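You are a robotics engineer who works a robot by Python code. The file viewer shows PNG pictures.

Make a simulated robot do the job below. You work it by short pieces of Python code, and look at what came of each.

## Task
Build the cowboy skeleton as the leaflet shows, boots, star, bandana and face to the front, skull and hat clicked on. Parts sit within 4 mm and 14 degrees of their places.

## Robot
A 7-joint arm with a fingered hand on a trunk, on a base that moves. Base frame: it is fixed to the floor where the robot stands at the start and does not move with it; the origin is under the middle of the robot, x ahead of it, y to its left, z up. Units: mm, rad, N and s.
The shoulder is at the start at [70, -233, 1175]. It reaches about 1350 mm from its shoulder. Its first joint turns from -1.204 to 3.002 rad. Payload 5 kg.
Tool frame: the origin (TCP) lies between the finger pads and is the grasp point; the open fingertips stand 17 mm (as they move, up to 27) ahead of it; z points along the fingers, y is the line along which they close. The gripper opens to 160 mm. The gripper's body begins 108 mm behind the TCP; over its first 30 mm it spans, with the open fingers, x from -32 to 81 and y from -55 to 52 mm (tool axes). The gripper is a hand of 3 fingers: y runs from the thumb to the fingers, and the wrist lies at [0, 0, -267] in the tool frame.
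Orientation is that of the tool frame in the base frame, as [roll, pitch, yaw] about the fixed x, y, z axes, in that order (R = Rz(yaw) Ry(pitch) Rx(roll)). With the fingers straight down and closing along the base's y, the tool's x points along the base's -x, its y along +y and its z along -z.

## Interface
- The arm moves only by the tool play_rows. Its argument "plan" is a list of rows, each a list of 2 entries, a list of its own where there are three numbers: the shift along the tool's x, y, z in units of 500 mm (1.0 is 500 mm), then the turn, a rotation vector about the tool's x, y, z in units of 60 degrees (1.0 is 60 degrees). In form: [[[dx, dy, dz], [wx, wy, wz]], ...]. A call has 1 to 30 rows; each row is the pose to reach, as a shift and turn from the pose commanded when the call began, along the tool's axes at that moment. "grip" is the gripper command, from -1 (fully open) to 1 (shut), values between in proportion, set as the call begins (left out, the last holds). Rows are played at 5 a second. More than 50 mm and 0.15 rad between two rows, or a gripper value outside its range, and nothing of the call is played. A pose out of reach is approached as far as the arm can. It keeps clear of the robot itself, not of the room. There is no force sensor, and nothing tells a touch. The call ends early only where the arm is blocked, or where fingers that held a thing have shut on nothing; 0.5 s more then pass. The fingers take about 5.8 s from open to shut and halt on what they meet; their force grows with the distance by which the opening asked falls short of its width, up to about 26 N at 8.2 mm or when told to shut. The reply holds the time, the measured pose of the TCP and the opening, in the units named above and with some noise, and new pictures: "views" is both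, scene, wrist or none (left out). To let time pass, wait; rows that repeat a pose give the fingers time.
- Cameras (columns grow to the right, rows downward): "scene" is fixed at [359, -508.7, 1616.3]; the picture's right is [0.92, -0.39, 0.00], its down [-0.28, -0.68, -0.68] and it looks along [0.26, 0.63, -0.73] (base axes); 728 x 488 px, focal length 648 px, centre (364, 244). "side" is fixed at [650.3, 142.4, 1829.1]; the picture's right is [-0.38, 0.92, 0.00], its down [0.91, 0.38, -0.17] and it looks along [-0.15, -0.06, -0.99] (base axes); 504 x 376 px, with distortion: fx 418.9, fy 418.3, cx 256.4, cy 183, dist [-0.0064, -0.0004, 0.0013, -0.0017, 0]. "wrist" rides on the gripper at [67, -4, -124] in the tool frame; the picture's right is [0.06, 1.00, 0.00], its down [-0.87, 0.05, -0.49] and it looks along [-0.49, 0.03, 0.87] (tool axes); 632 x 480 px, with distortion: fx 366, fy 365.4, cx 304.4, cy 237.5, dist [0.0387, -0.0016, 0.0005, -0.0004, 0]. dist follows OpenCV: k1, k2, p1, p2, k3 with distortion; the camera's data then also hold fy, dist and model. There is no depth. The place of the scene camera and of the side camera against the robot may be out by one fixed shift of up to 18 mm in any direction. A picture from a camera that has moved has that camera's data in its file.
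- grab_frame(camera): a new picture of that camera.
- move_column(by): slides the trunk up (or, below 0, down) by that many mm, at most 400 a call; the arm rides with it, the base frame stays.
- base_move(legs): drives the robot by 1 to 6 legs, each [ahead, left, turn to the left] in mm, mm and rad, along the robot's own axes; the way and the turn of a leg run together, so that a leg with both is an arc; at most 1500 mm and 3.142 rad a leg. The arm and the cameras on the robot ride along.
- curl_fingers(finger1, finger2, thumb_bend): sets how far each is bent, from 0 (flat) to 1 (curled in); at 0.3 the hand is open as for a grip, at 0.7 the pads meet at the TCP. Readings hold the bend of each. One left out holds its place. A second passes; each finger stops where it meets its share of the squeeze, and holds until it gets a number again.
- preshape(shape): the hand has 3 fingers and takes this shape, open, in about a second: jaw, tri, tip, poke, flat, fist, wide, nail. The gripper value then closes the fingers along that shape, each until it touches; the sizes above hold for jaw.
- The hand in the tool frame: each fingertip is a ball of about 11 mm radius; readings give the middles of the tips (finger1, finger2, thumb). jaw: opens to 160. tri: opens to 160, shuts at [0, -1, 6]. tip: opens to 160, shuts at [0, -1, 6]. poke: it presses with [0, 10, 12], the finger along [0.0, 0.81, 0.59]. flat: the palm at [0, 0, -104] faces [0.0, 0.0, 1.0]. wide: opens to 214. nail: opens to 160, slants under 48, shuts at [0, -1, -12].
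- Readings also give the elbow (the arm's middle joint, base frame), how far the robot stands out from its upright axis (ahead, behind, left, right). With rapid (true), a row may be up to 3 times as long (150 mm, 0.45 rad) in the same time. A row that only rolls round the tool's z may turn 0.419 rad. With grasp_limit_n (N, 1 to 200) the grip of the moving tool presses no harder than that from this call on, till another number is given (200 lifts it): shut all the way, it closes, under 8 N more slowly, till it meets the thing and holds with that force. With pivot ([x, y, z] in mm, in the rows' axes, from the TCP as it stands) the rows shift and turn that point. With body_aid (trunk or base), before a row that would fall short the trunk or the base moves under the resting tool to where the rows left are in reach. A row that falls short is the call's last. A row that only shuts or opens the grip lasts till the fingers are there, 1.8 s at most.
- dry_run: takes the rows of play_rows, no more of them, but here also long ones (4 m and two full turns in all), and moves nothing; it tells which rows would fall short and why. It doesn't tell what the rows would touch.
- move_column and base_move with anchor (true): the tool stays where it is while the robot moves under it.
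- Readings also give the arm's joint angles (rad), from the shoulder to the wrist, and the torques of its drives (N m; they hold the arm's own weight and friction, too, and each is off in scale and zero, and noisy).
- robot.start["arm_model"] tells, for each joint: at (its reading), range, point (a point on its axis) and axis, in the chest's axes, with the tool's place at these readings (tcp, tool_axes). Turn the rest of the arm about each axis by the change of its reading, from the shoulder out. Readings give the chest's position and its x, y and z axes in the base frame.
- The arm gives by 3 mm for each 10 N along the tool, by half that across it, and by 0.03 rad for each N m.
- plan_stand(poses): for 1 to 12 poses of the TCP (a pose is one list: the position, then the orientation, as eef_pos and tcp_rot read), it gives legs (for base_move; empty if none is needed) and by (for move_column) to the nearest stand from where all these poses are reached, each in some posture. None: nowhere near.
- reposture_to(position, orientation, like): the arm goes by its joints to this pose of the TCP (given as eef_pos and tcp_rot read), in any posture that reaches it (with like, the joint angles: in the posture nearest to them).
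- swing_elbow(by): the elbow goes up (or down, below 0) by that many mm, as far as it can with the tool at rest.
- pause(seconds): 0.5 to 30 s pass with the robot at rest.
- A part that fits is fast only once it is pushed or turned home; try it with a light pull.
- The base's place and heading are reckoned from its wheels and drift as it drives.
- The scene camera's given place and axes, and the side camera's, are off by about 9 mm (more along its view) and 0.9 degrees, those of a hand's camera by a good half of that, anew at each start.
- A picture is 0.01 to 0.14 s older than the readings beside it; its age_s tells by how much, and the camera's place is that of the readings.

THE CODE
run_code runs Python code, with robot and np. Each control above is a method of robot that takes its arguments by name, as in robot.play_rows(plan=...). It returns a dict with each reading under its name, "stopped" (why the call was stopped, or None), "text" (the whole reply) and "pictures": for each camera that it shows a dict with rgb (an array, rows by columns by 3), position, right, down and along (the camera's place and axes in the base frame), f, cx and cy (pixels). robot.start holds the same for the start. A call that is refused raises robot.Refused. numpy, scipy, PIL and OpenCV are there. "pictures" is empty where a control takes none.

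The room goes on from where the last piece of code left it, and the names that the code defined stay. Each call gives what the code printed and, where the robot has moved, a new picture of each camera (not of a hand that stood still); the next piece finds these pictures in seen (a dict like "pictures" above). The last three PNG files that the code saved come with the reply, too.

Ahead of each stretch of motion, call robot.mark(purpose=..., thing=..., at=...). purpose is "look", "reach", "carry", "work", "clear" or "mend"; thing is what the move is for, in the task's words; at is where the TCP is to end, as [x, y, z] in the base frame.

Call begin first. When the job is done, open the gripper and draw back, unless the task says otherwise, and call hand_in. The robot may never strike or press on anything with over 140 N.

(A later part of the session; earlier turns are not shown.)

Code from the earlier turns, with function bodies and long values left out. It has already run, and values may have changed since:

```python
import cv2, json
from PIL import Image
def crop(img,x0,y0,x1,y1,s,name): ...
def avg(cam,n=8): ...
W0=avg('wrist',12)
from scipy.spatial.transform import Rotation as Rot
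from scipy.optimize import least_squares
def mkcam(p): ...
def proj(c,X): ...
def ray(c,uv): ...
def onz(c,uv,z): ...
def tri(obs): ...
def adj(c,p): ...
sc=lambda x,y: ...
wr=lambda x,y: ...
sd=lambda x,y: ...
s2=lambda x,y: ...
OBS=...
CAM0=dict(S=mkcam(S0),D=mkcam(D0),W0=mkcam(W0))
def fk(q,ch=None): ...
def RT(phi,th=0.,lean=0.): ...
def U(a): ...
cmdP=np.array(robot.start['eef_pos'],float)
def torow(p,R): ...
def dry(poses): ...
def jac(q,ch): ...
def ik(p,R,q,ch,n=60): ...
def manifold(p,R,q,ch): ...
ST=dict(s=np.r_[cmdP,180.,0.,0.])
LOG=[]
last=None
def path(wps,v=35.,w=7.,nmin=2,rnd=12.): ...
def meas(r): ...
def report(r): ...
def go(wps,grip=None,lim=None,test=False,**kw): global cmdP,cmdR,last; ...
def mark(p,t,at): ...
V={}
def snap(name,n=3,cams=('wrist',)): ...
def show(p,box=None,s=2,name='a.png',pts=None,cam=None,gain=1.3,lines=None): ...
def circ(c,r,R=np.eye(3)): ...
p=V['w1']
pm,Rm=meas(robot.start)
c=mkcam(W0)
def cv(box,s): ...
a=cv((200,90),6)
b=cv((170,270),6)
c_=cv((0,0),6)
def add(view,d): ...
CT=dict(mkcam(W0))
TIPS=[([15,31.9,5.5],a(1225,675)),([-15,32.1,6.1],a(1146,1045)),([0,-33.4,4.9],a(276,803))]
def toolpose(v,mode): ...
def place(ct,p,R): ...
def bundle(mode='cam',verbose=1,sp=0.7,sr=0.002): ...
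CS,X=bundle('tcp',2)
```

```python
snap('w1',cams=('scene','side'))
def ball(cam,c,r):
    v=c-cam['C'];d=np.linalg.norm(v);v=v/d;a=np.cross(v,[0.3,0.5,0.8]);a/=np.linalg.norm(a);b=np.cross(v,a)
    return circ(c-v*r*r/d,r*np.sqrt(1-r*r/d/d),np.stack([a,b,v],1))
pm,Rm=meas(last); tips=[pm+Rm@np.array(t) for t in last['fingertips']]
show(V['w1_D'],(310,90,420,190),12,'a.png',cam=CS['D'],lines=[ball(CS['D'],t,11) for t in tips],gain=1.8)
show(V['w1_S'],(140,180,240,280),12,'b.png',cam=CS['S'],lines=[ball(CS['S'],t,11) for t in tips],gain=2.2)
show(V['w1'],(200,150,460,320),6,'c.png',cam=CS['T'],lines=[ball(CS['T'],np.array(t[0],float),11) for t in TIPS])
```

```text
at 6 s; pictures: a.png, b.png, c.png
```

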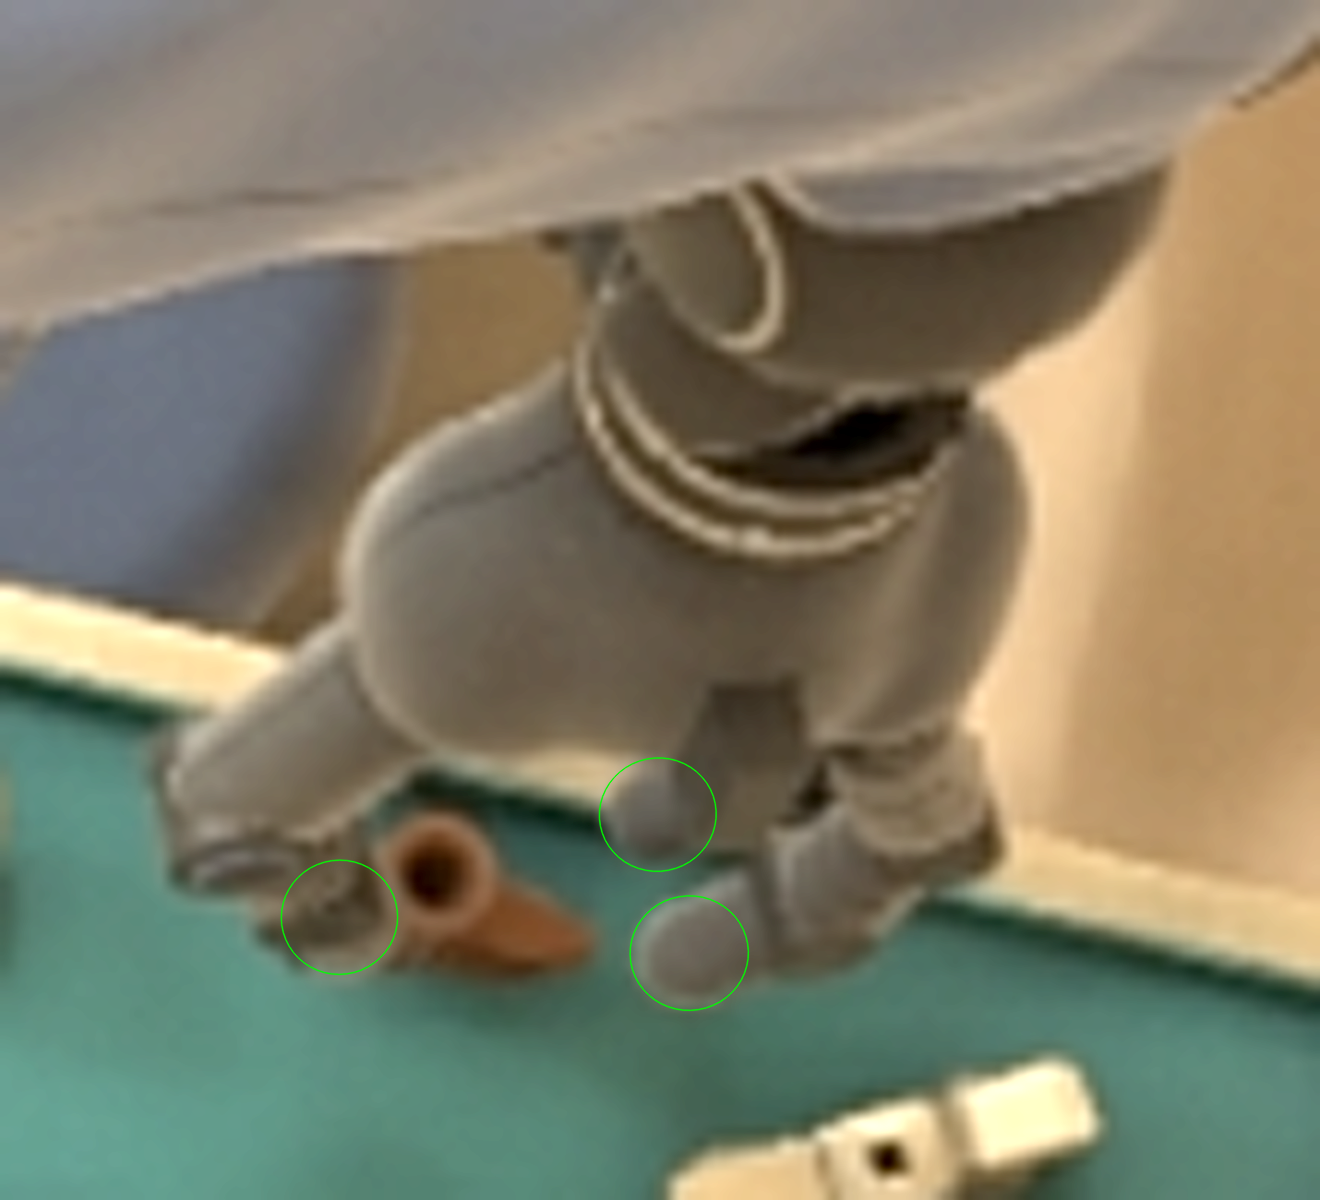

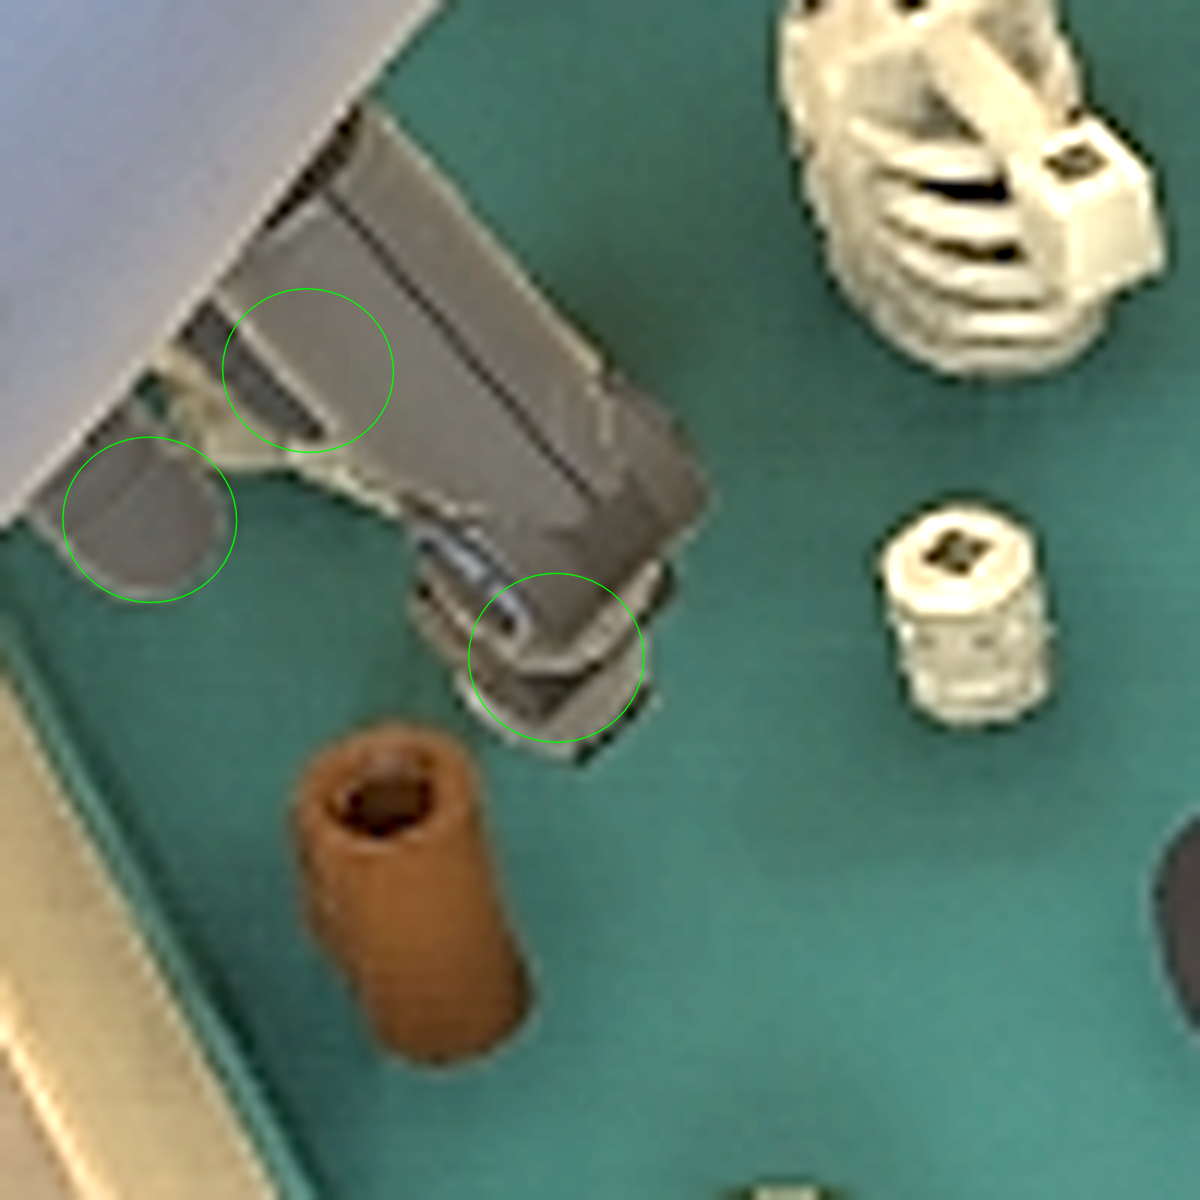

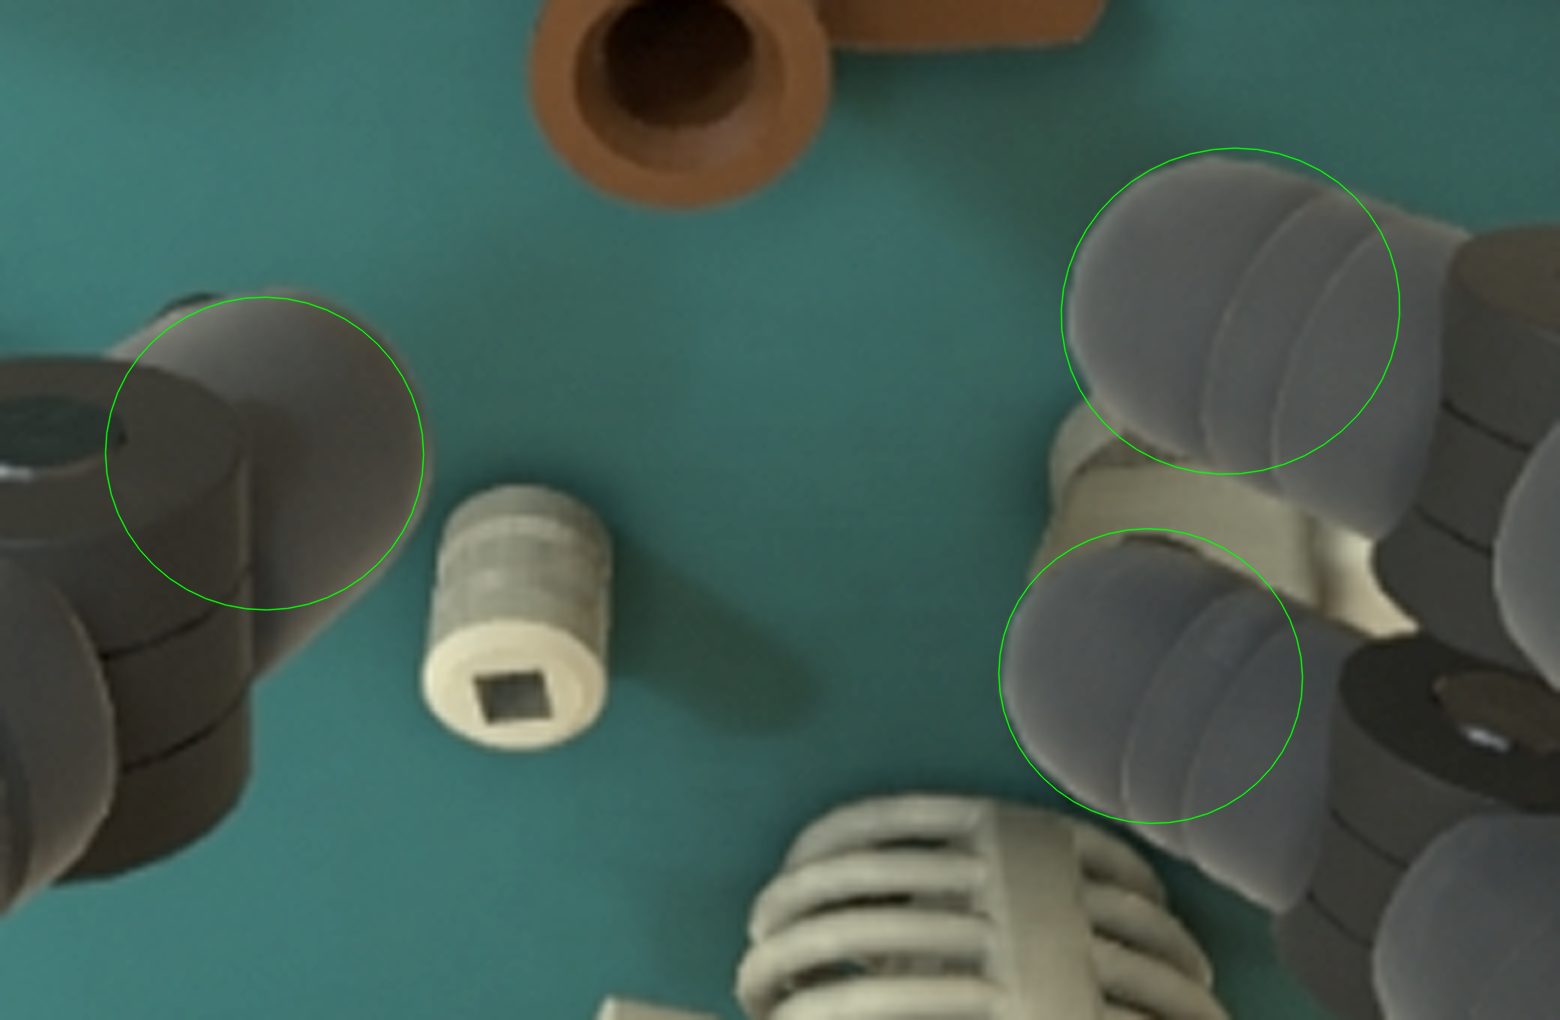

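```python
TIPS[2]=([0,-33.4,4.9],a(263,817))
def tcp_for(pt,intool,phi,th,lean=0): return np.r_[np.array(pt,float)-RT(phi,th,lean)@np.array(intool,float),phi,th,lean]
g=tcp_for(X['bootA']-[0,0,9.5],[0,3,6],208,12); print(g)
mark('reach','boot',g)
go([g+[0,0,25,0,0,0],g],v=14)
def wcam(v,mode='tcp'): return place(CS['T'],*toolpose(v,mode))
p=snap('w2',1); b0=X['bootA']
show(p,(170,120,470,340),5,cam=wcam('w2'),lines=[circ(b0,11.7),circ(b0-[0,0,45],10.7)],pts=[X['toeA']])
print(toolpose('w2','cam')[0],toolpose('w2','tcp')[0])
```

```text
[356.21 258.27 843.59 208.    12.     0.  ]
t 7.6 stop None p [354.5 258.4 844.4] dP [-1.71  0.13  0.81] dR [-0.24  0.03 -0.05] w 45.4
  tips [[14.3, 31.9, 5.5], [-15.0, 32.1, 6.1], [-0.4, -33.4, 4.9]] q [1.96, -0.332, -1.869, 2.224, -1.11, -0.138, 2.026] elb [555.1, -16.0, 1423.0] tq [32.24, 10.45, 14.85, -1.31, -0.16, -0.48, 0.13]
[356.05 258.35 844.77] [354.5 258.4 844.4]
at 8 s; pictures: scene, wrist, side, a.png
```

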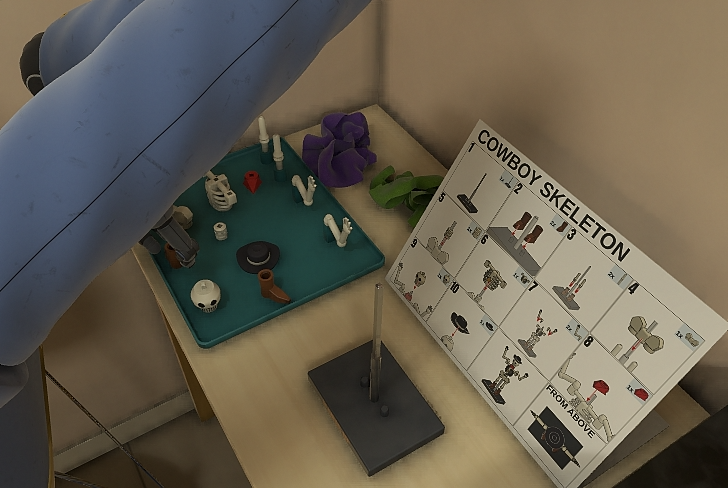

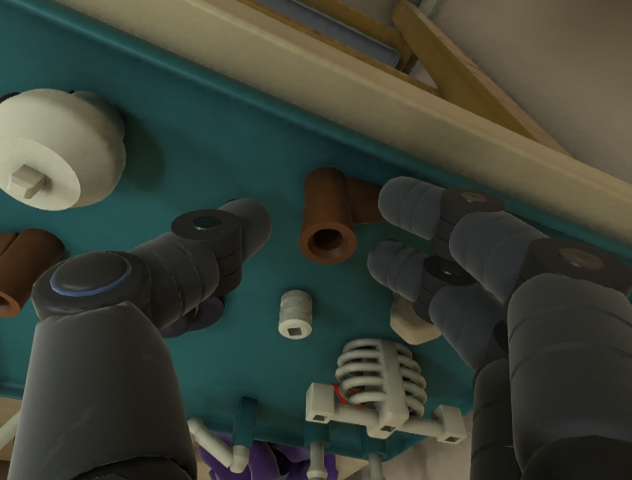

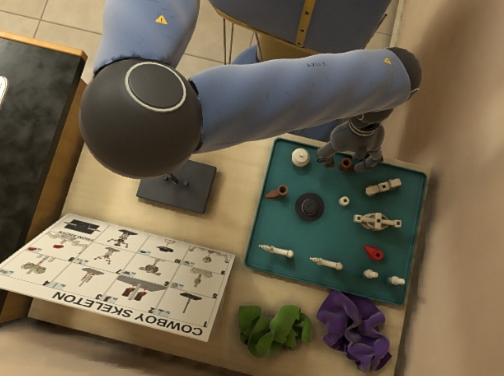

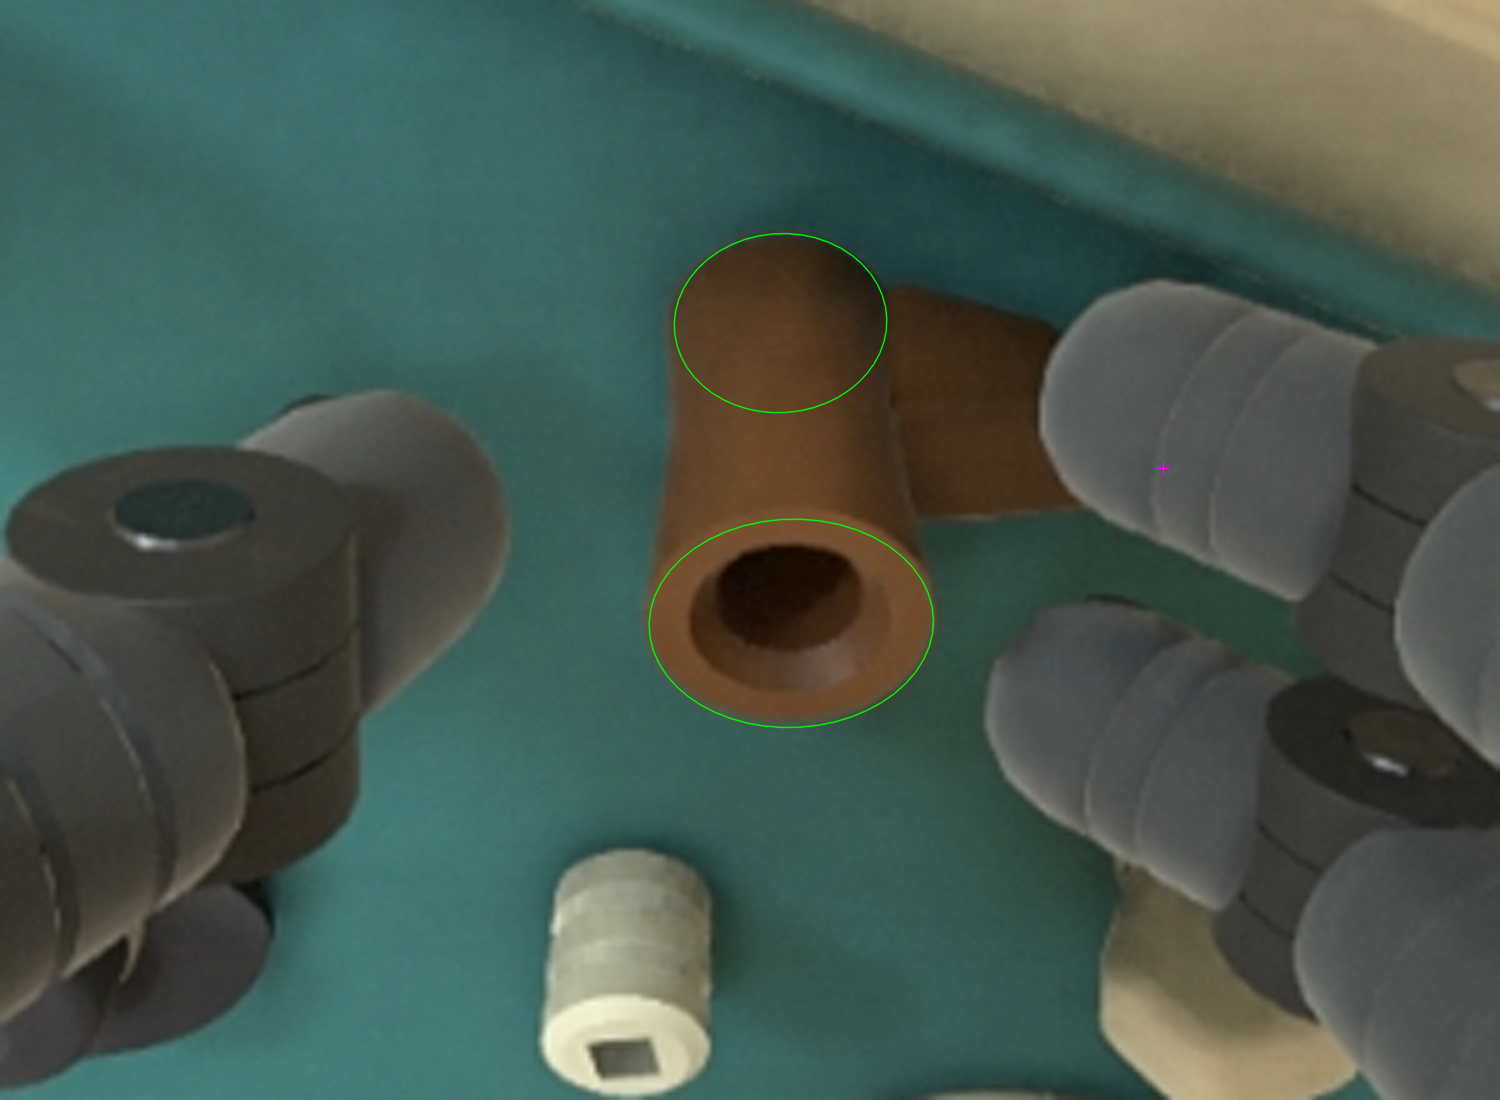

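```python
def grip(w,lim=None,n=1):
    global last
    a=dict(plan=[[[0,0,0],[0,0,0]]]*n,grip=float(np.clip(1-w/80,-1,1)))
    if lim is not None:a['grasp_limit_n']=lim
    last=robot.play_rows(**a); LOG.append((ST['s'].copy(),last)); report(last); print('  bend',last['bend'])
show(V['w2'],(270,290,480,480),6,'b.png',gain=1.2)
grip(0,9)
p=snap('w3',1)
show(p,(170,120,470,340),5,cam=wcam('w2','cam'),lines=[circ(b0,11.7),circ(b0-[0,0,45],10.7)],pts=[X['toeA']])
print(toolpose('w3','cam')[0],toolpose('w3','tcp')[0])
```

```text
t 9.7 stop None p [354.7 258.5 844.8] dP [-1.51  0.23  1.21] dR [-0.24  0.03 -0.05] w 11.2
  tips [[14.9, 15.8, 6.7], [-15.4, 17.1, 6.9], [0.6, -16.2, 4.8]] q [1.96, -0.332, -1.869, 2.224, -1.11, -0.138, 2.026] elb [555.6, -15.8, 1421.2] tq [31.53, 9.4, 14.4, -1.13, -0.09, -0.56, 0.27]
  bend [0.67, 0.67, 0.67]
[356.15 258.52 845.2 ] [354.7 258.5 844.8]
at 10 s; pictures: scene, wrist, side, b.png, a.png
```

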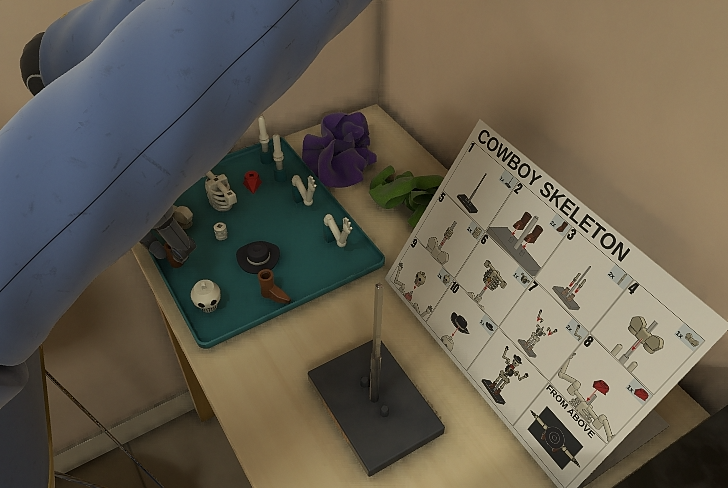

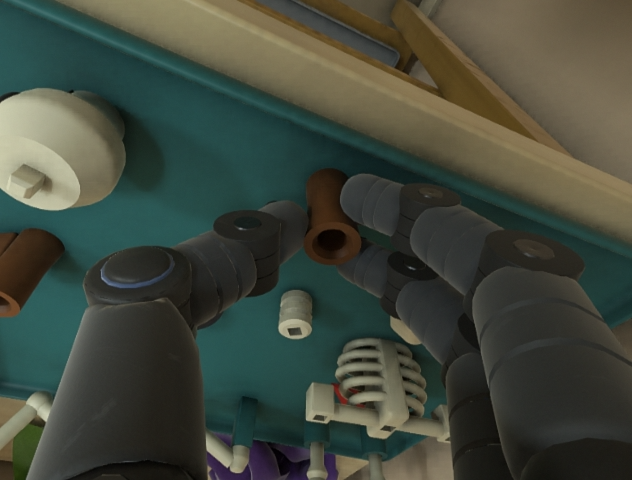

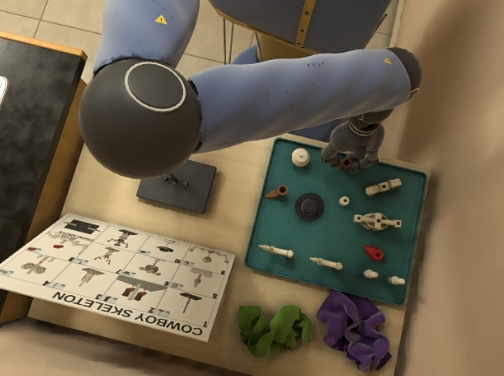

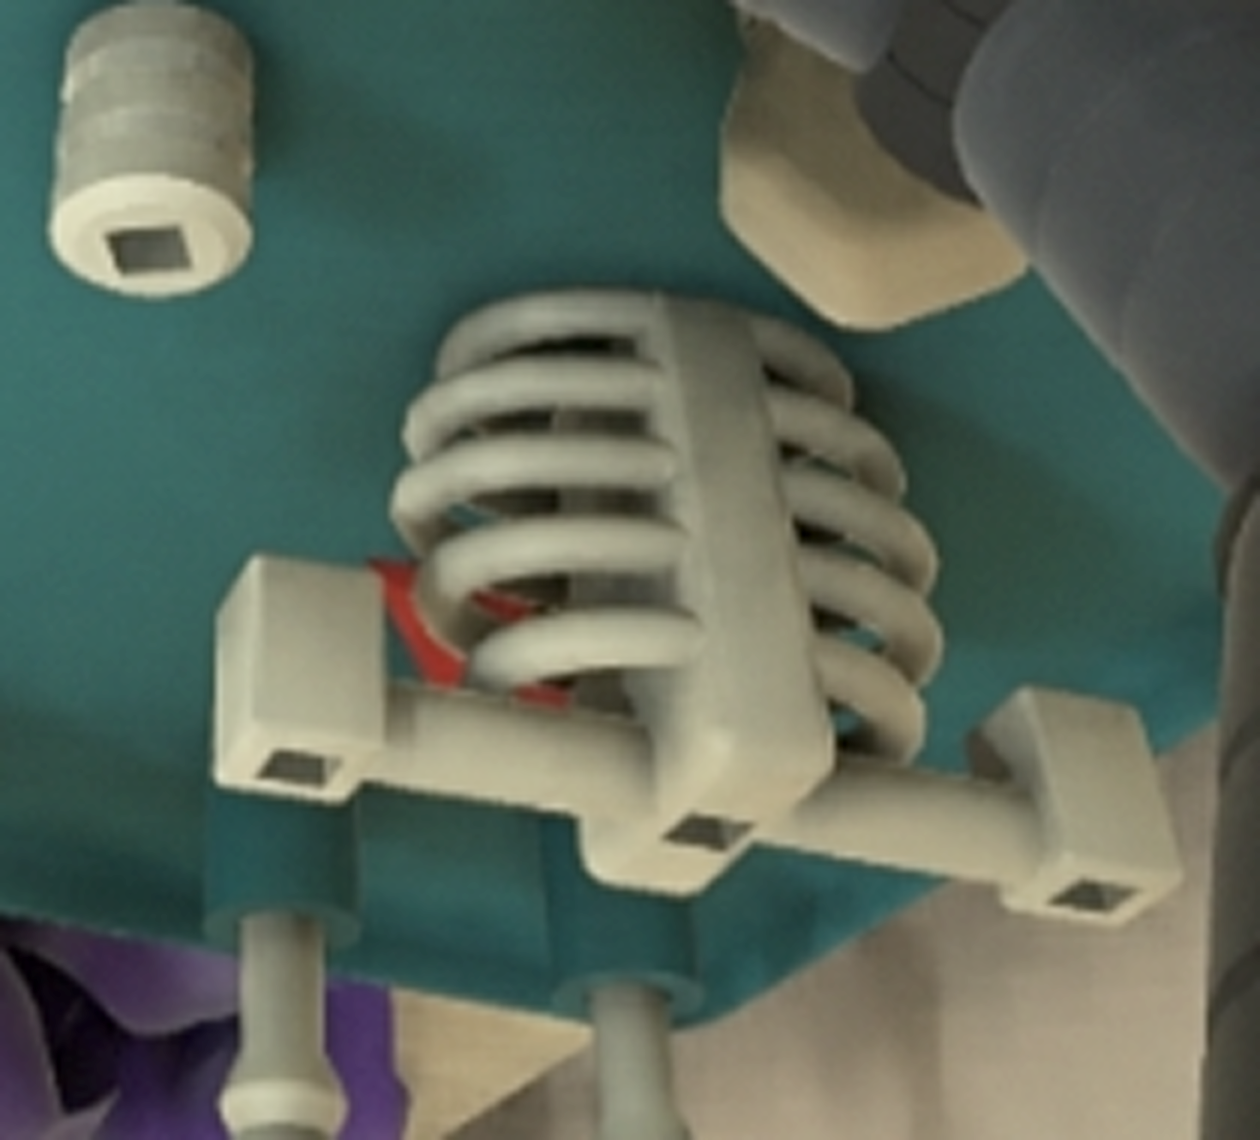

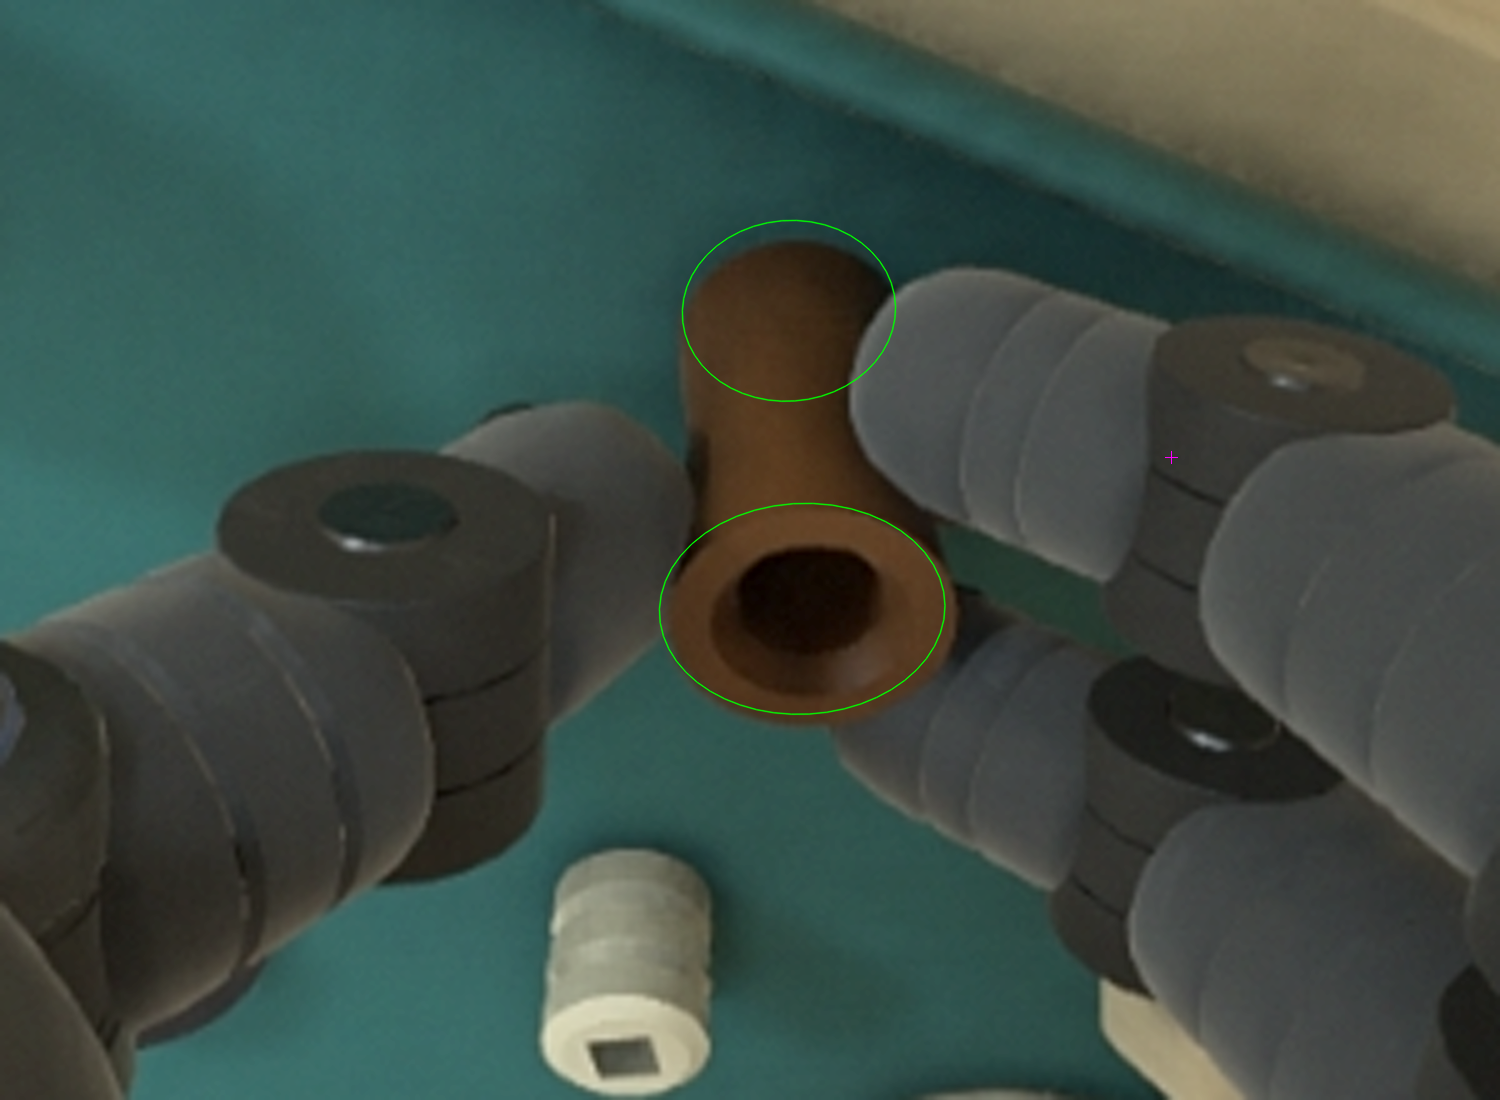

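```python
a=cv((170,120),5);b=cv((270,290),6)
add('w2',dict(bootA=a(790,617),spine=b(149,251),ribc=b(710,831),ribm=b(299,767),ribp=b(1091,894)))
bundle('cam',0);bundle('cmd',0);CS,X=bundle('tcp',1)
def onplane(c,uv,p0,n):
    v=ray(c,uv);n=np.array(n,float); return c['C']+v*((np.array(p0)-c['C'])@n)/(v@n)
for uv,x in [((134,265),17),((250,222),13),((533,247),28),((428,192),27),((90,272),17),((206,222),13),((581,258),28),((473,197),27)]: print(onplane(CS['T'],uv,[x,0,0],[1,0,0]))
mark('carry','boot',[555,-126,860])
last=robot.move_column(by=210); cmdP=cmdP+[0,0,210]; ST['s'][2]+=210; report(last); print(last['text'])
p=snap('w4',1)
```

```text
cam cost 22.8040719941284
cmd cost 21.711265194661813
tcp cost 21.05733101366055
  S [ 0.25  1.47  4.23 -0.07  0.4   0.27]
  D [ 6.81 -5.4   6.28  0.29  0.07 -0.06]
  T [-6.99 -2.58 -8.99 -0.09 -0.27 -0.33]
  W0 [ 0.16  0.16  0.1  -0.02  0.04  0.07]
  w1 [-0.44 -0.43 -0.09  0.07 -0.08 -0.05]
  w2 [ 0.3   0.23  0.02 -0.02  0.03  0.01]
tips [[0.0, -0.1], [0.1, -0.7], [-1.2, 0.3]]
[ 17.   -52.44 -51.05]
[ 13.   -27.39 -15.52]
[ 28.    49.72 -48.84]
[ 27.    33.66 -12.24]
[ 17.   -61.48 -55.01]
[ 13.   -42.32 -17.46]
[ 28.    59.1  -52.98]
[ 27.    48.3  -14.46]
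t 12.8 stop None p [ 356.4  258.  1055.5] dP [ 0.19 -0.27  1.91] dR [-0.24  0.03 -0.05] w 11.1
  tips [[14.9, 15.8, 6.7], [-15.4, 17.1, 6.9], [0.6, -16.2, 4.8]] q [1.967, -0.332, -1.871, 2.224, -1.103, -0.134, 2.028] elb [556.7, -15.4, 1634.8] tq [32.41, 10.48, 13.79, -1.59, -0.24, -0.38, 0.28]
time: 12.8
eef_pos: [356.4, 258.0, 1055.5]
tcp_rot: [-3.138, 0.207, -2.653]
grip_width: 11.1
shape: jaw
bend: [0.67, 0.67, 0.67]
fingertips: [[14.9, 15.8, 6.7], [-15.4, 17.1, 6.9], [0.6, -16.2, 4.8]]
joint angles: [1.967, -0.332, -1.871, 2.224, -1.103, -0.134, 2.028]
joint torques: [32.41, 10.48, 13.79, -1.59, -0.24, -0.38, 0.28]
elbow: [556.7, -15.4, 1634.8]
trunk travel left (down, up): [-836.0, 104.0]
robot x, y, heading: [0.7, 0.5, -0.002]
stands out: [661.0, 280.0, 327.0, 321.0]
chest position: [5.0, 0.2, 1443.5]
chest axes: [[1.0, 0.0, -0.0037], [0.0, 1.0, 0.0001], [0.0037, -0.0001, 1.0]]
at 13 s; pictures: scene, wrist, side
```

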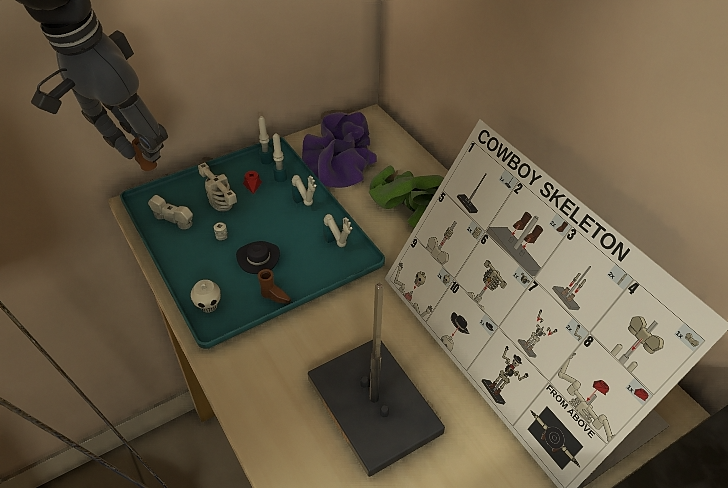

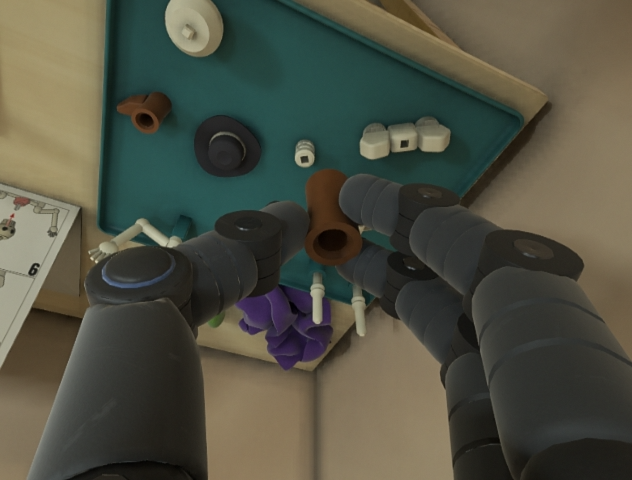

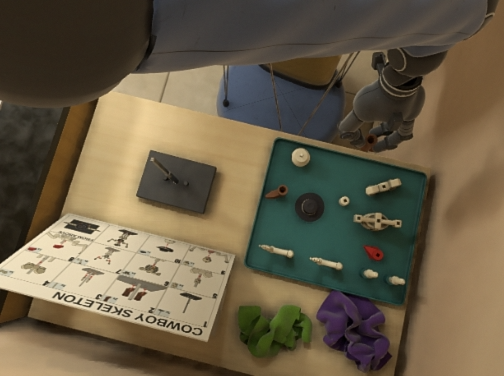

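```python
snap('w4',1,cams=('scene','side'))
pm,Rm=meas(last)
T=lambda L:[pm+Rm@np.array(t,float) for t in L]
lines=[T([[x,0,20],[x,0,-260]]) for x in (-60,-35,0,35)]+[T([[-60,0,z],[35,0,z]]) for z in (0,-50,-100,-150,-200,-250)]
show(V['w4_S'],(20,0,190,180),8,'a.png',cam=CS['S'],lines=lines,gain=2.2)
show(V['w4_D'],(330,20,450,160),10,'b.png',cam=CS['D'],lines=lines,gain=2)
show(V['w4'],(100,0,460,280),4,'c.png',cam=wcam('w4'),pts=list(X.values()),gain=1.1)
```

```text
at 13 s; pictures: a.png, b.png, c.png
```

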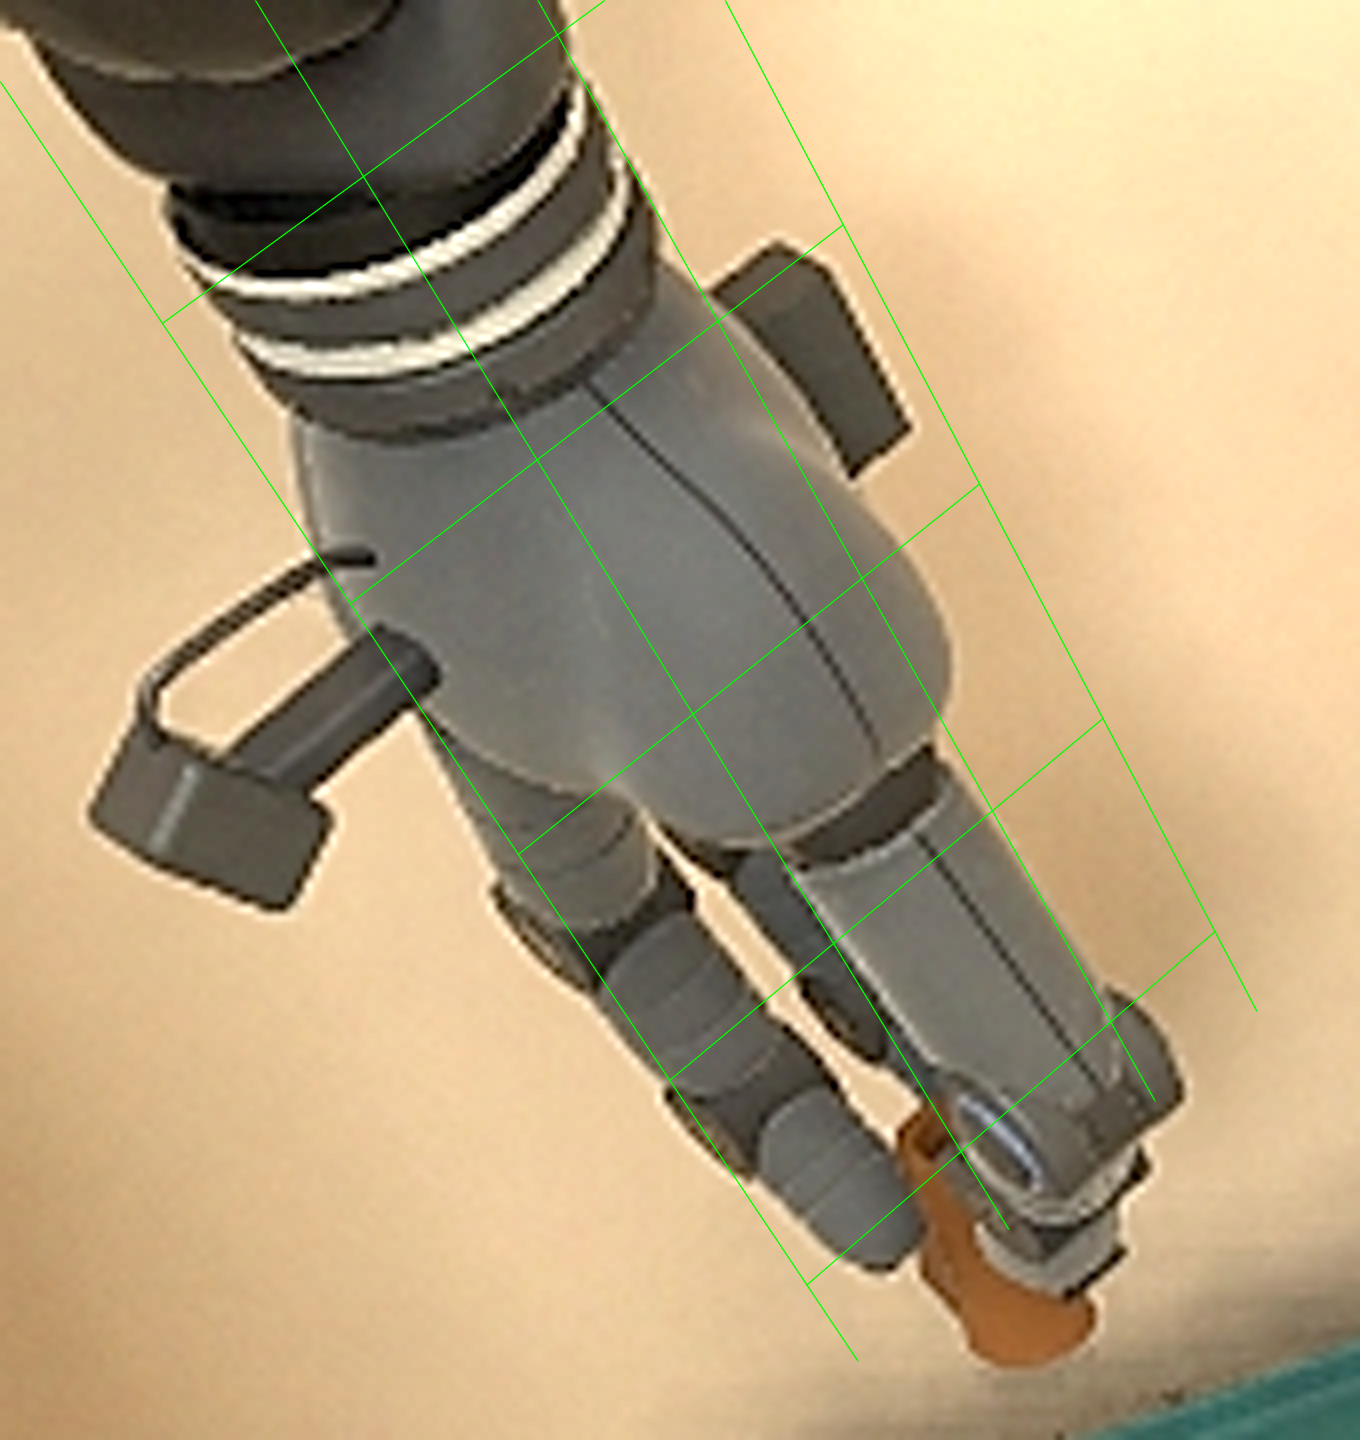

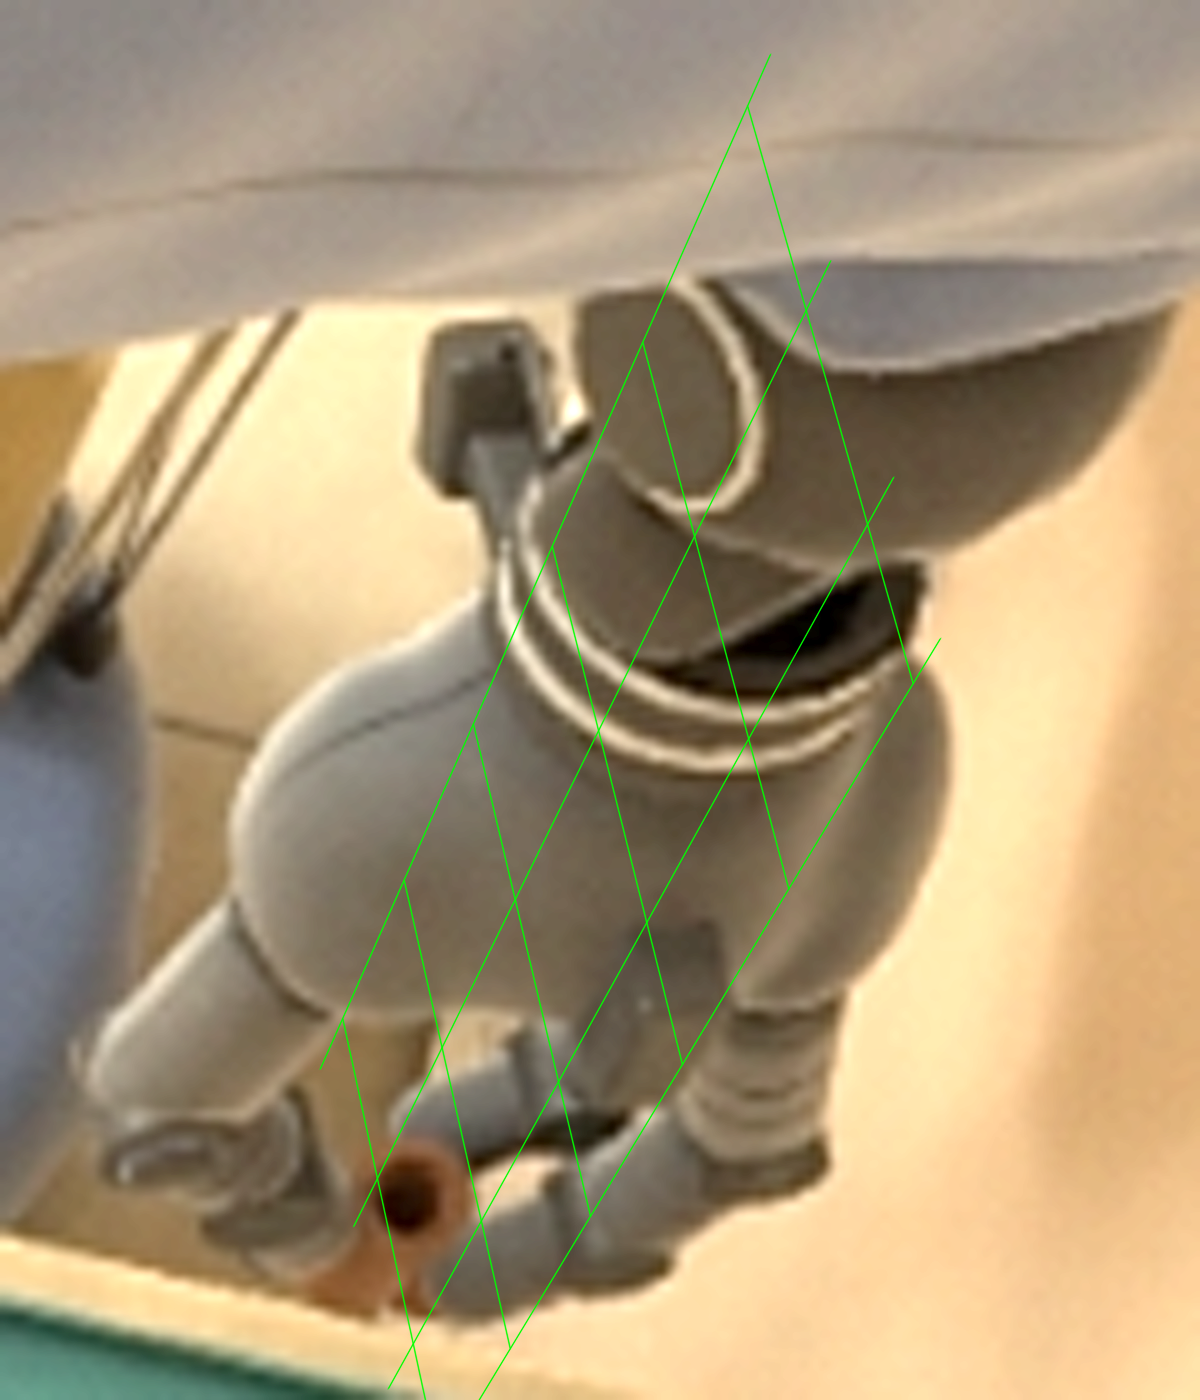

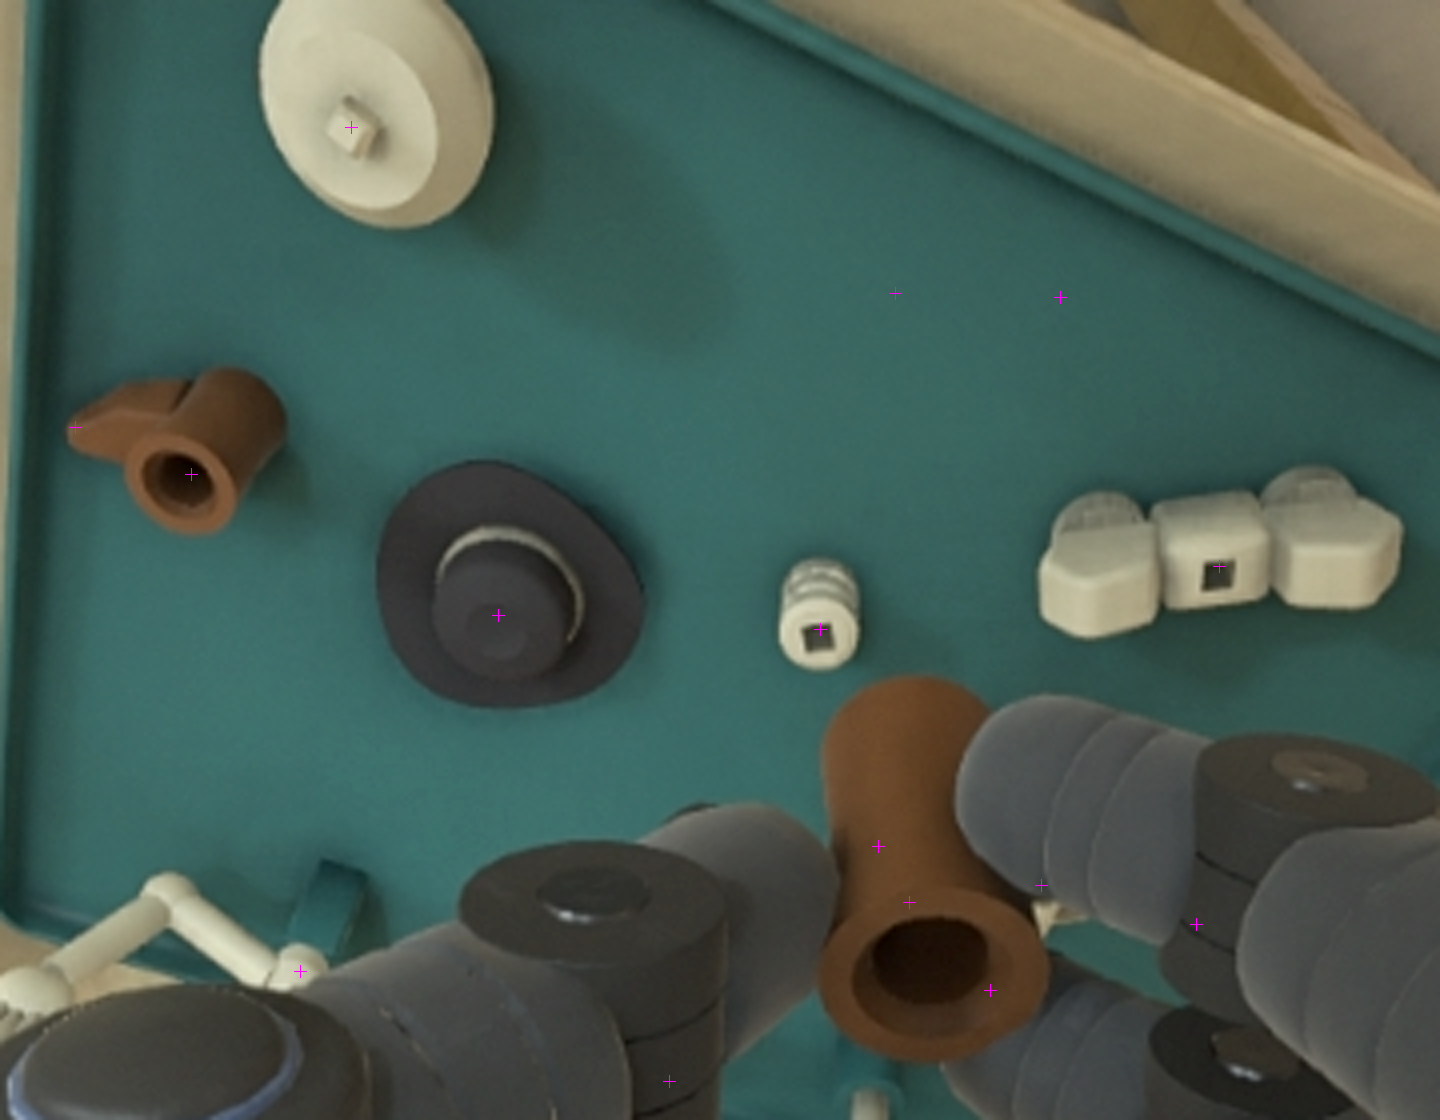

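```python
a=cv((100,0),4)
add('w4',dict(spine=a(818,638),pelvis=a(1218,576),bootB=a(182,484),skull=a(346,135),hat=a(497,629),toeB=a(69,436)))
bundle('cam',0);bundle('cmd',0);CS,X=bundle('tcp',1)
def intool(cam,p,R):
    c=dict(cam);c['C']=R.T@(cam['C']-p);c['R']=R.T@cam['R'];return c
cS=intool(CS['S'],*toolpose('w4','tcp')); cD=intool(CS['D'],*toolpose('w4','tcp')); cD0=intool(CS['D'],*toolpose('W0','tcp')); cD1=intool(CS['D'],*toolpose('w1','tcp'))
s_=cv((20,0),8); d0=cv((384,50),8)
for uv in [(795,603),(862,632)]:
    x=tri([(cS,s_(912,428)),(cD0,d0(*uv))]); print(x,proj(cS,x)-s_(912,428),(proj(cD,x)-[330,20])*10,(proj(cD1,x)-[310,90])*12)
for uv in [(795,603),(862,632)]: print([onplane(cD0,d0(*uv),[x,0,0],[1,0,0]) for x in (-45,-50,-55)])
print(X['pegR'],X['rod'],X['c1'],X['bootA'])
```

```text
cam cost 27.05061922760204
cmd cost 26.850630007878774
tcp cost 27.640462380354922
  S [ 2.93  1.66  0.84 -0.05  0.32  0.23]
  D [ 5.53 -4.98  2.3   0.28  0.09 -0.13]
  T [-7.2  -2.5  -9.76 -0.05 -0.2  -0.34]
  W0 [ 0.33  0.29  0.59 -0.02 -0.02  0.1 ]
  w1 [-0.28 -0.39  0.25  0.04 -0.12 -0.07]
  w2 [ 0.41  0.18  0.14 -0.02  0.02  0.  ]
  w4 [-0.44 -0.09 -1.21 -0.01  0.11 -0.  ]
tips [[-0.4, 0.2], [-0.3, -0.8], [-0.8, 0.4]]
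[ -51.83   -2.34 -120.77] [[-2.32 -0.69]] [[ 600.17 1112.55]] [[703.53 865.47]]
[ -53.37    8.6  -116.64] [[-5.43 -1.69]] [[ 662.02 1127.55]] [[764.28 877.32]]
[array([ -45.  ,    3.57, -111.94]), array([ -50.  ,   -0.36, -121.72]), array([ -55.  ,   -4.29, -131.51])]
[array([ -45.  ,   16.73, -110.93]), array([ -50.  ,   12.58, -120.73]), array([ -55.  ,    8.42, -130.53])]
[ 556.48 -127.22  828.17] [ 553.89 -102.33 1059.95] [483.3  -26.66 814.44] [356.32 262.18 845.19]
at 13 s; pictures: none, as the robot has not moved
```

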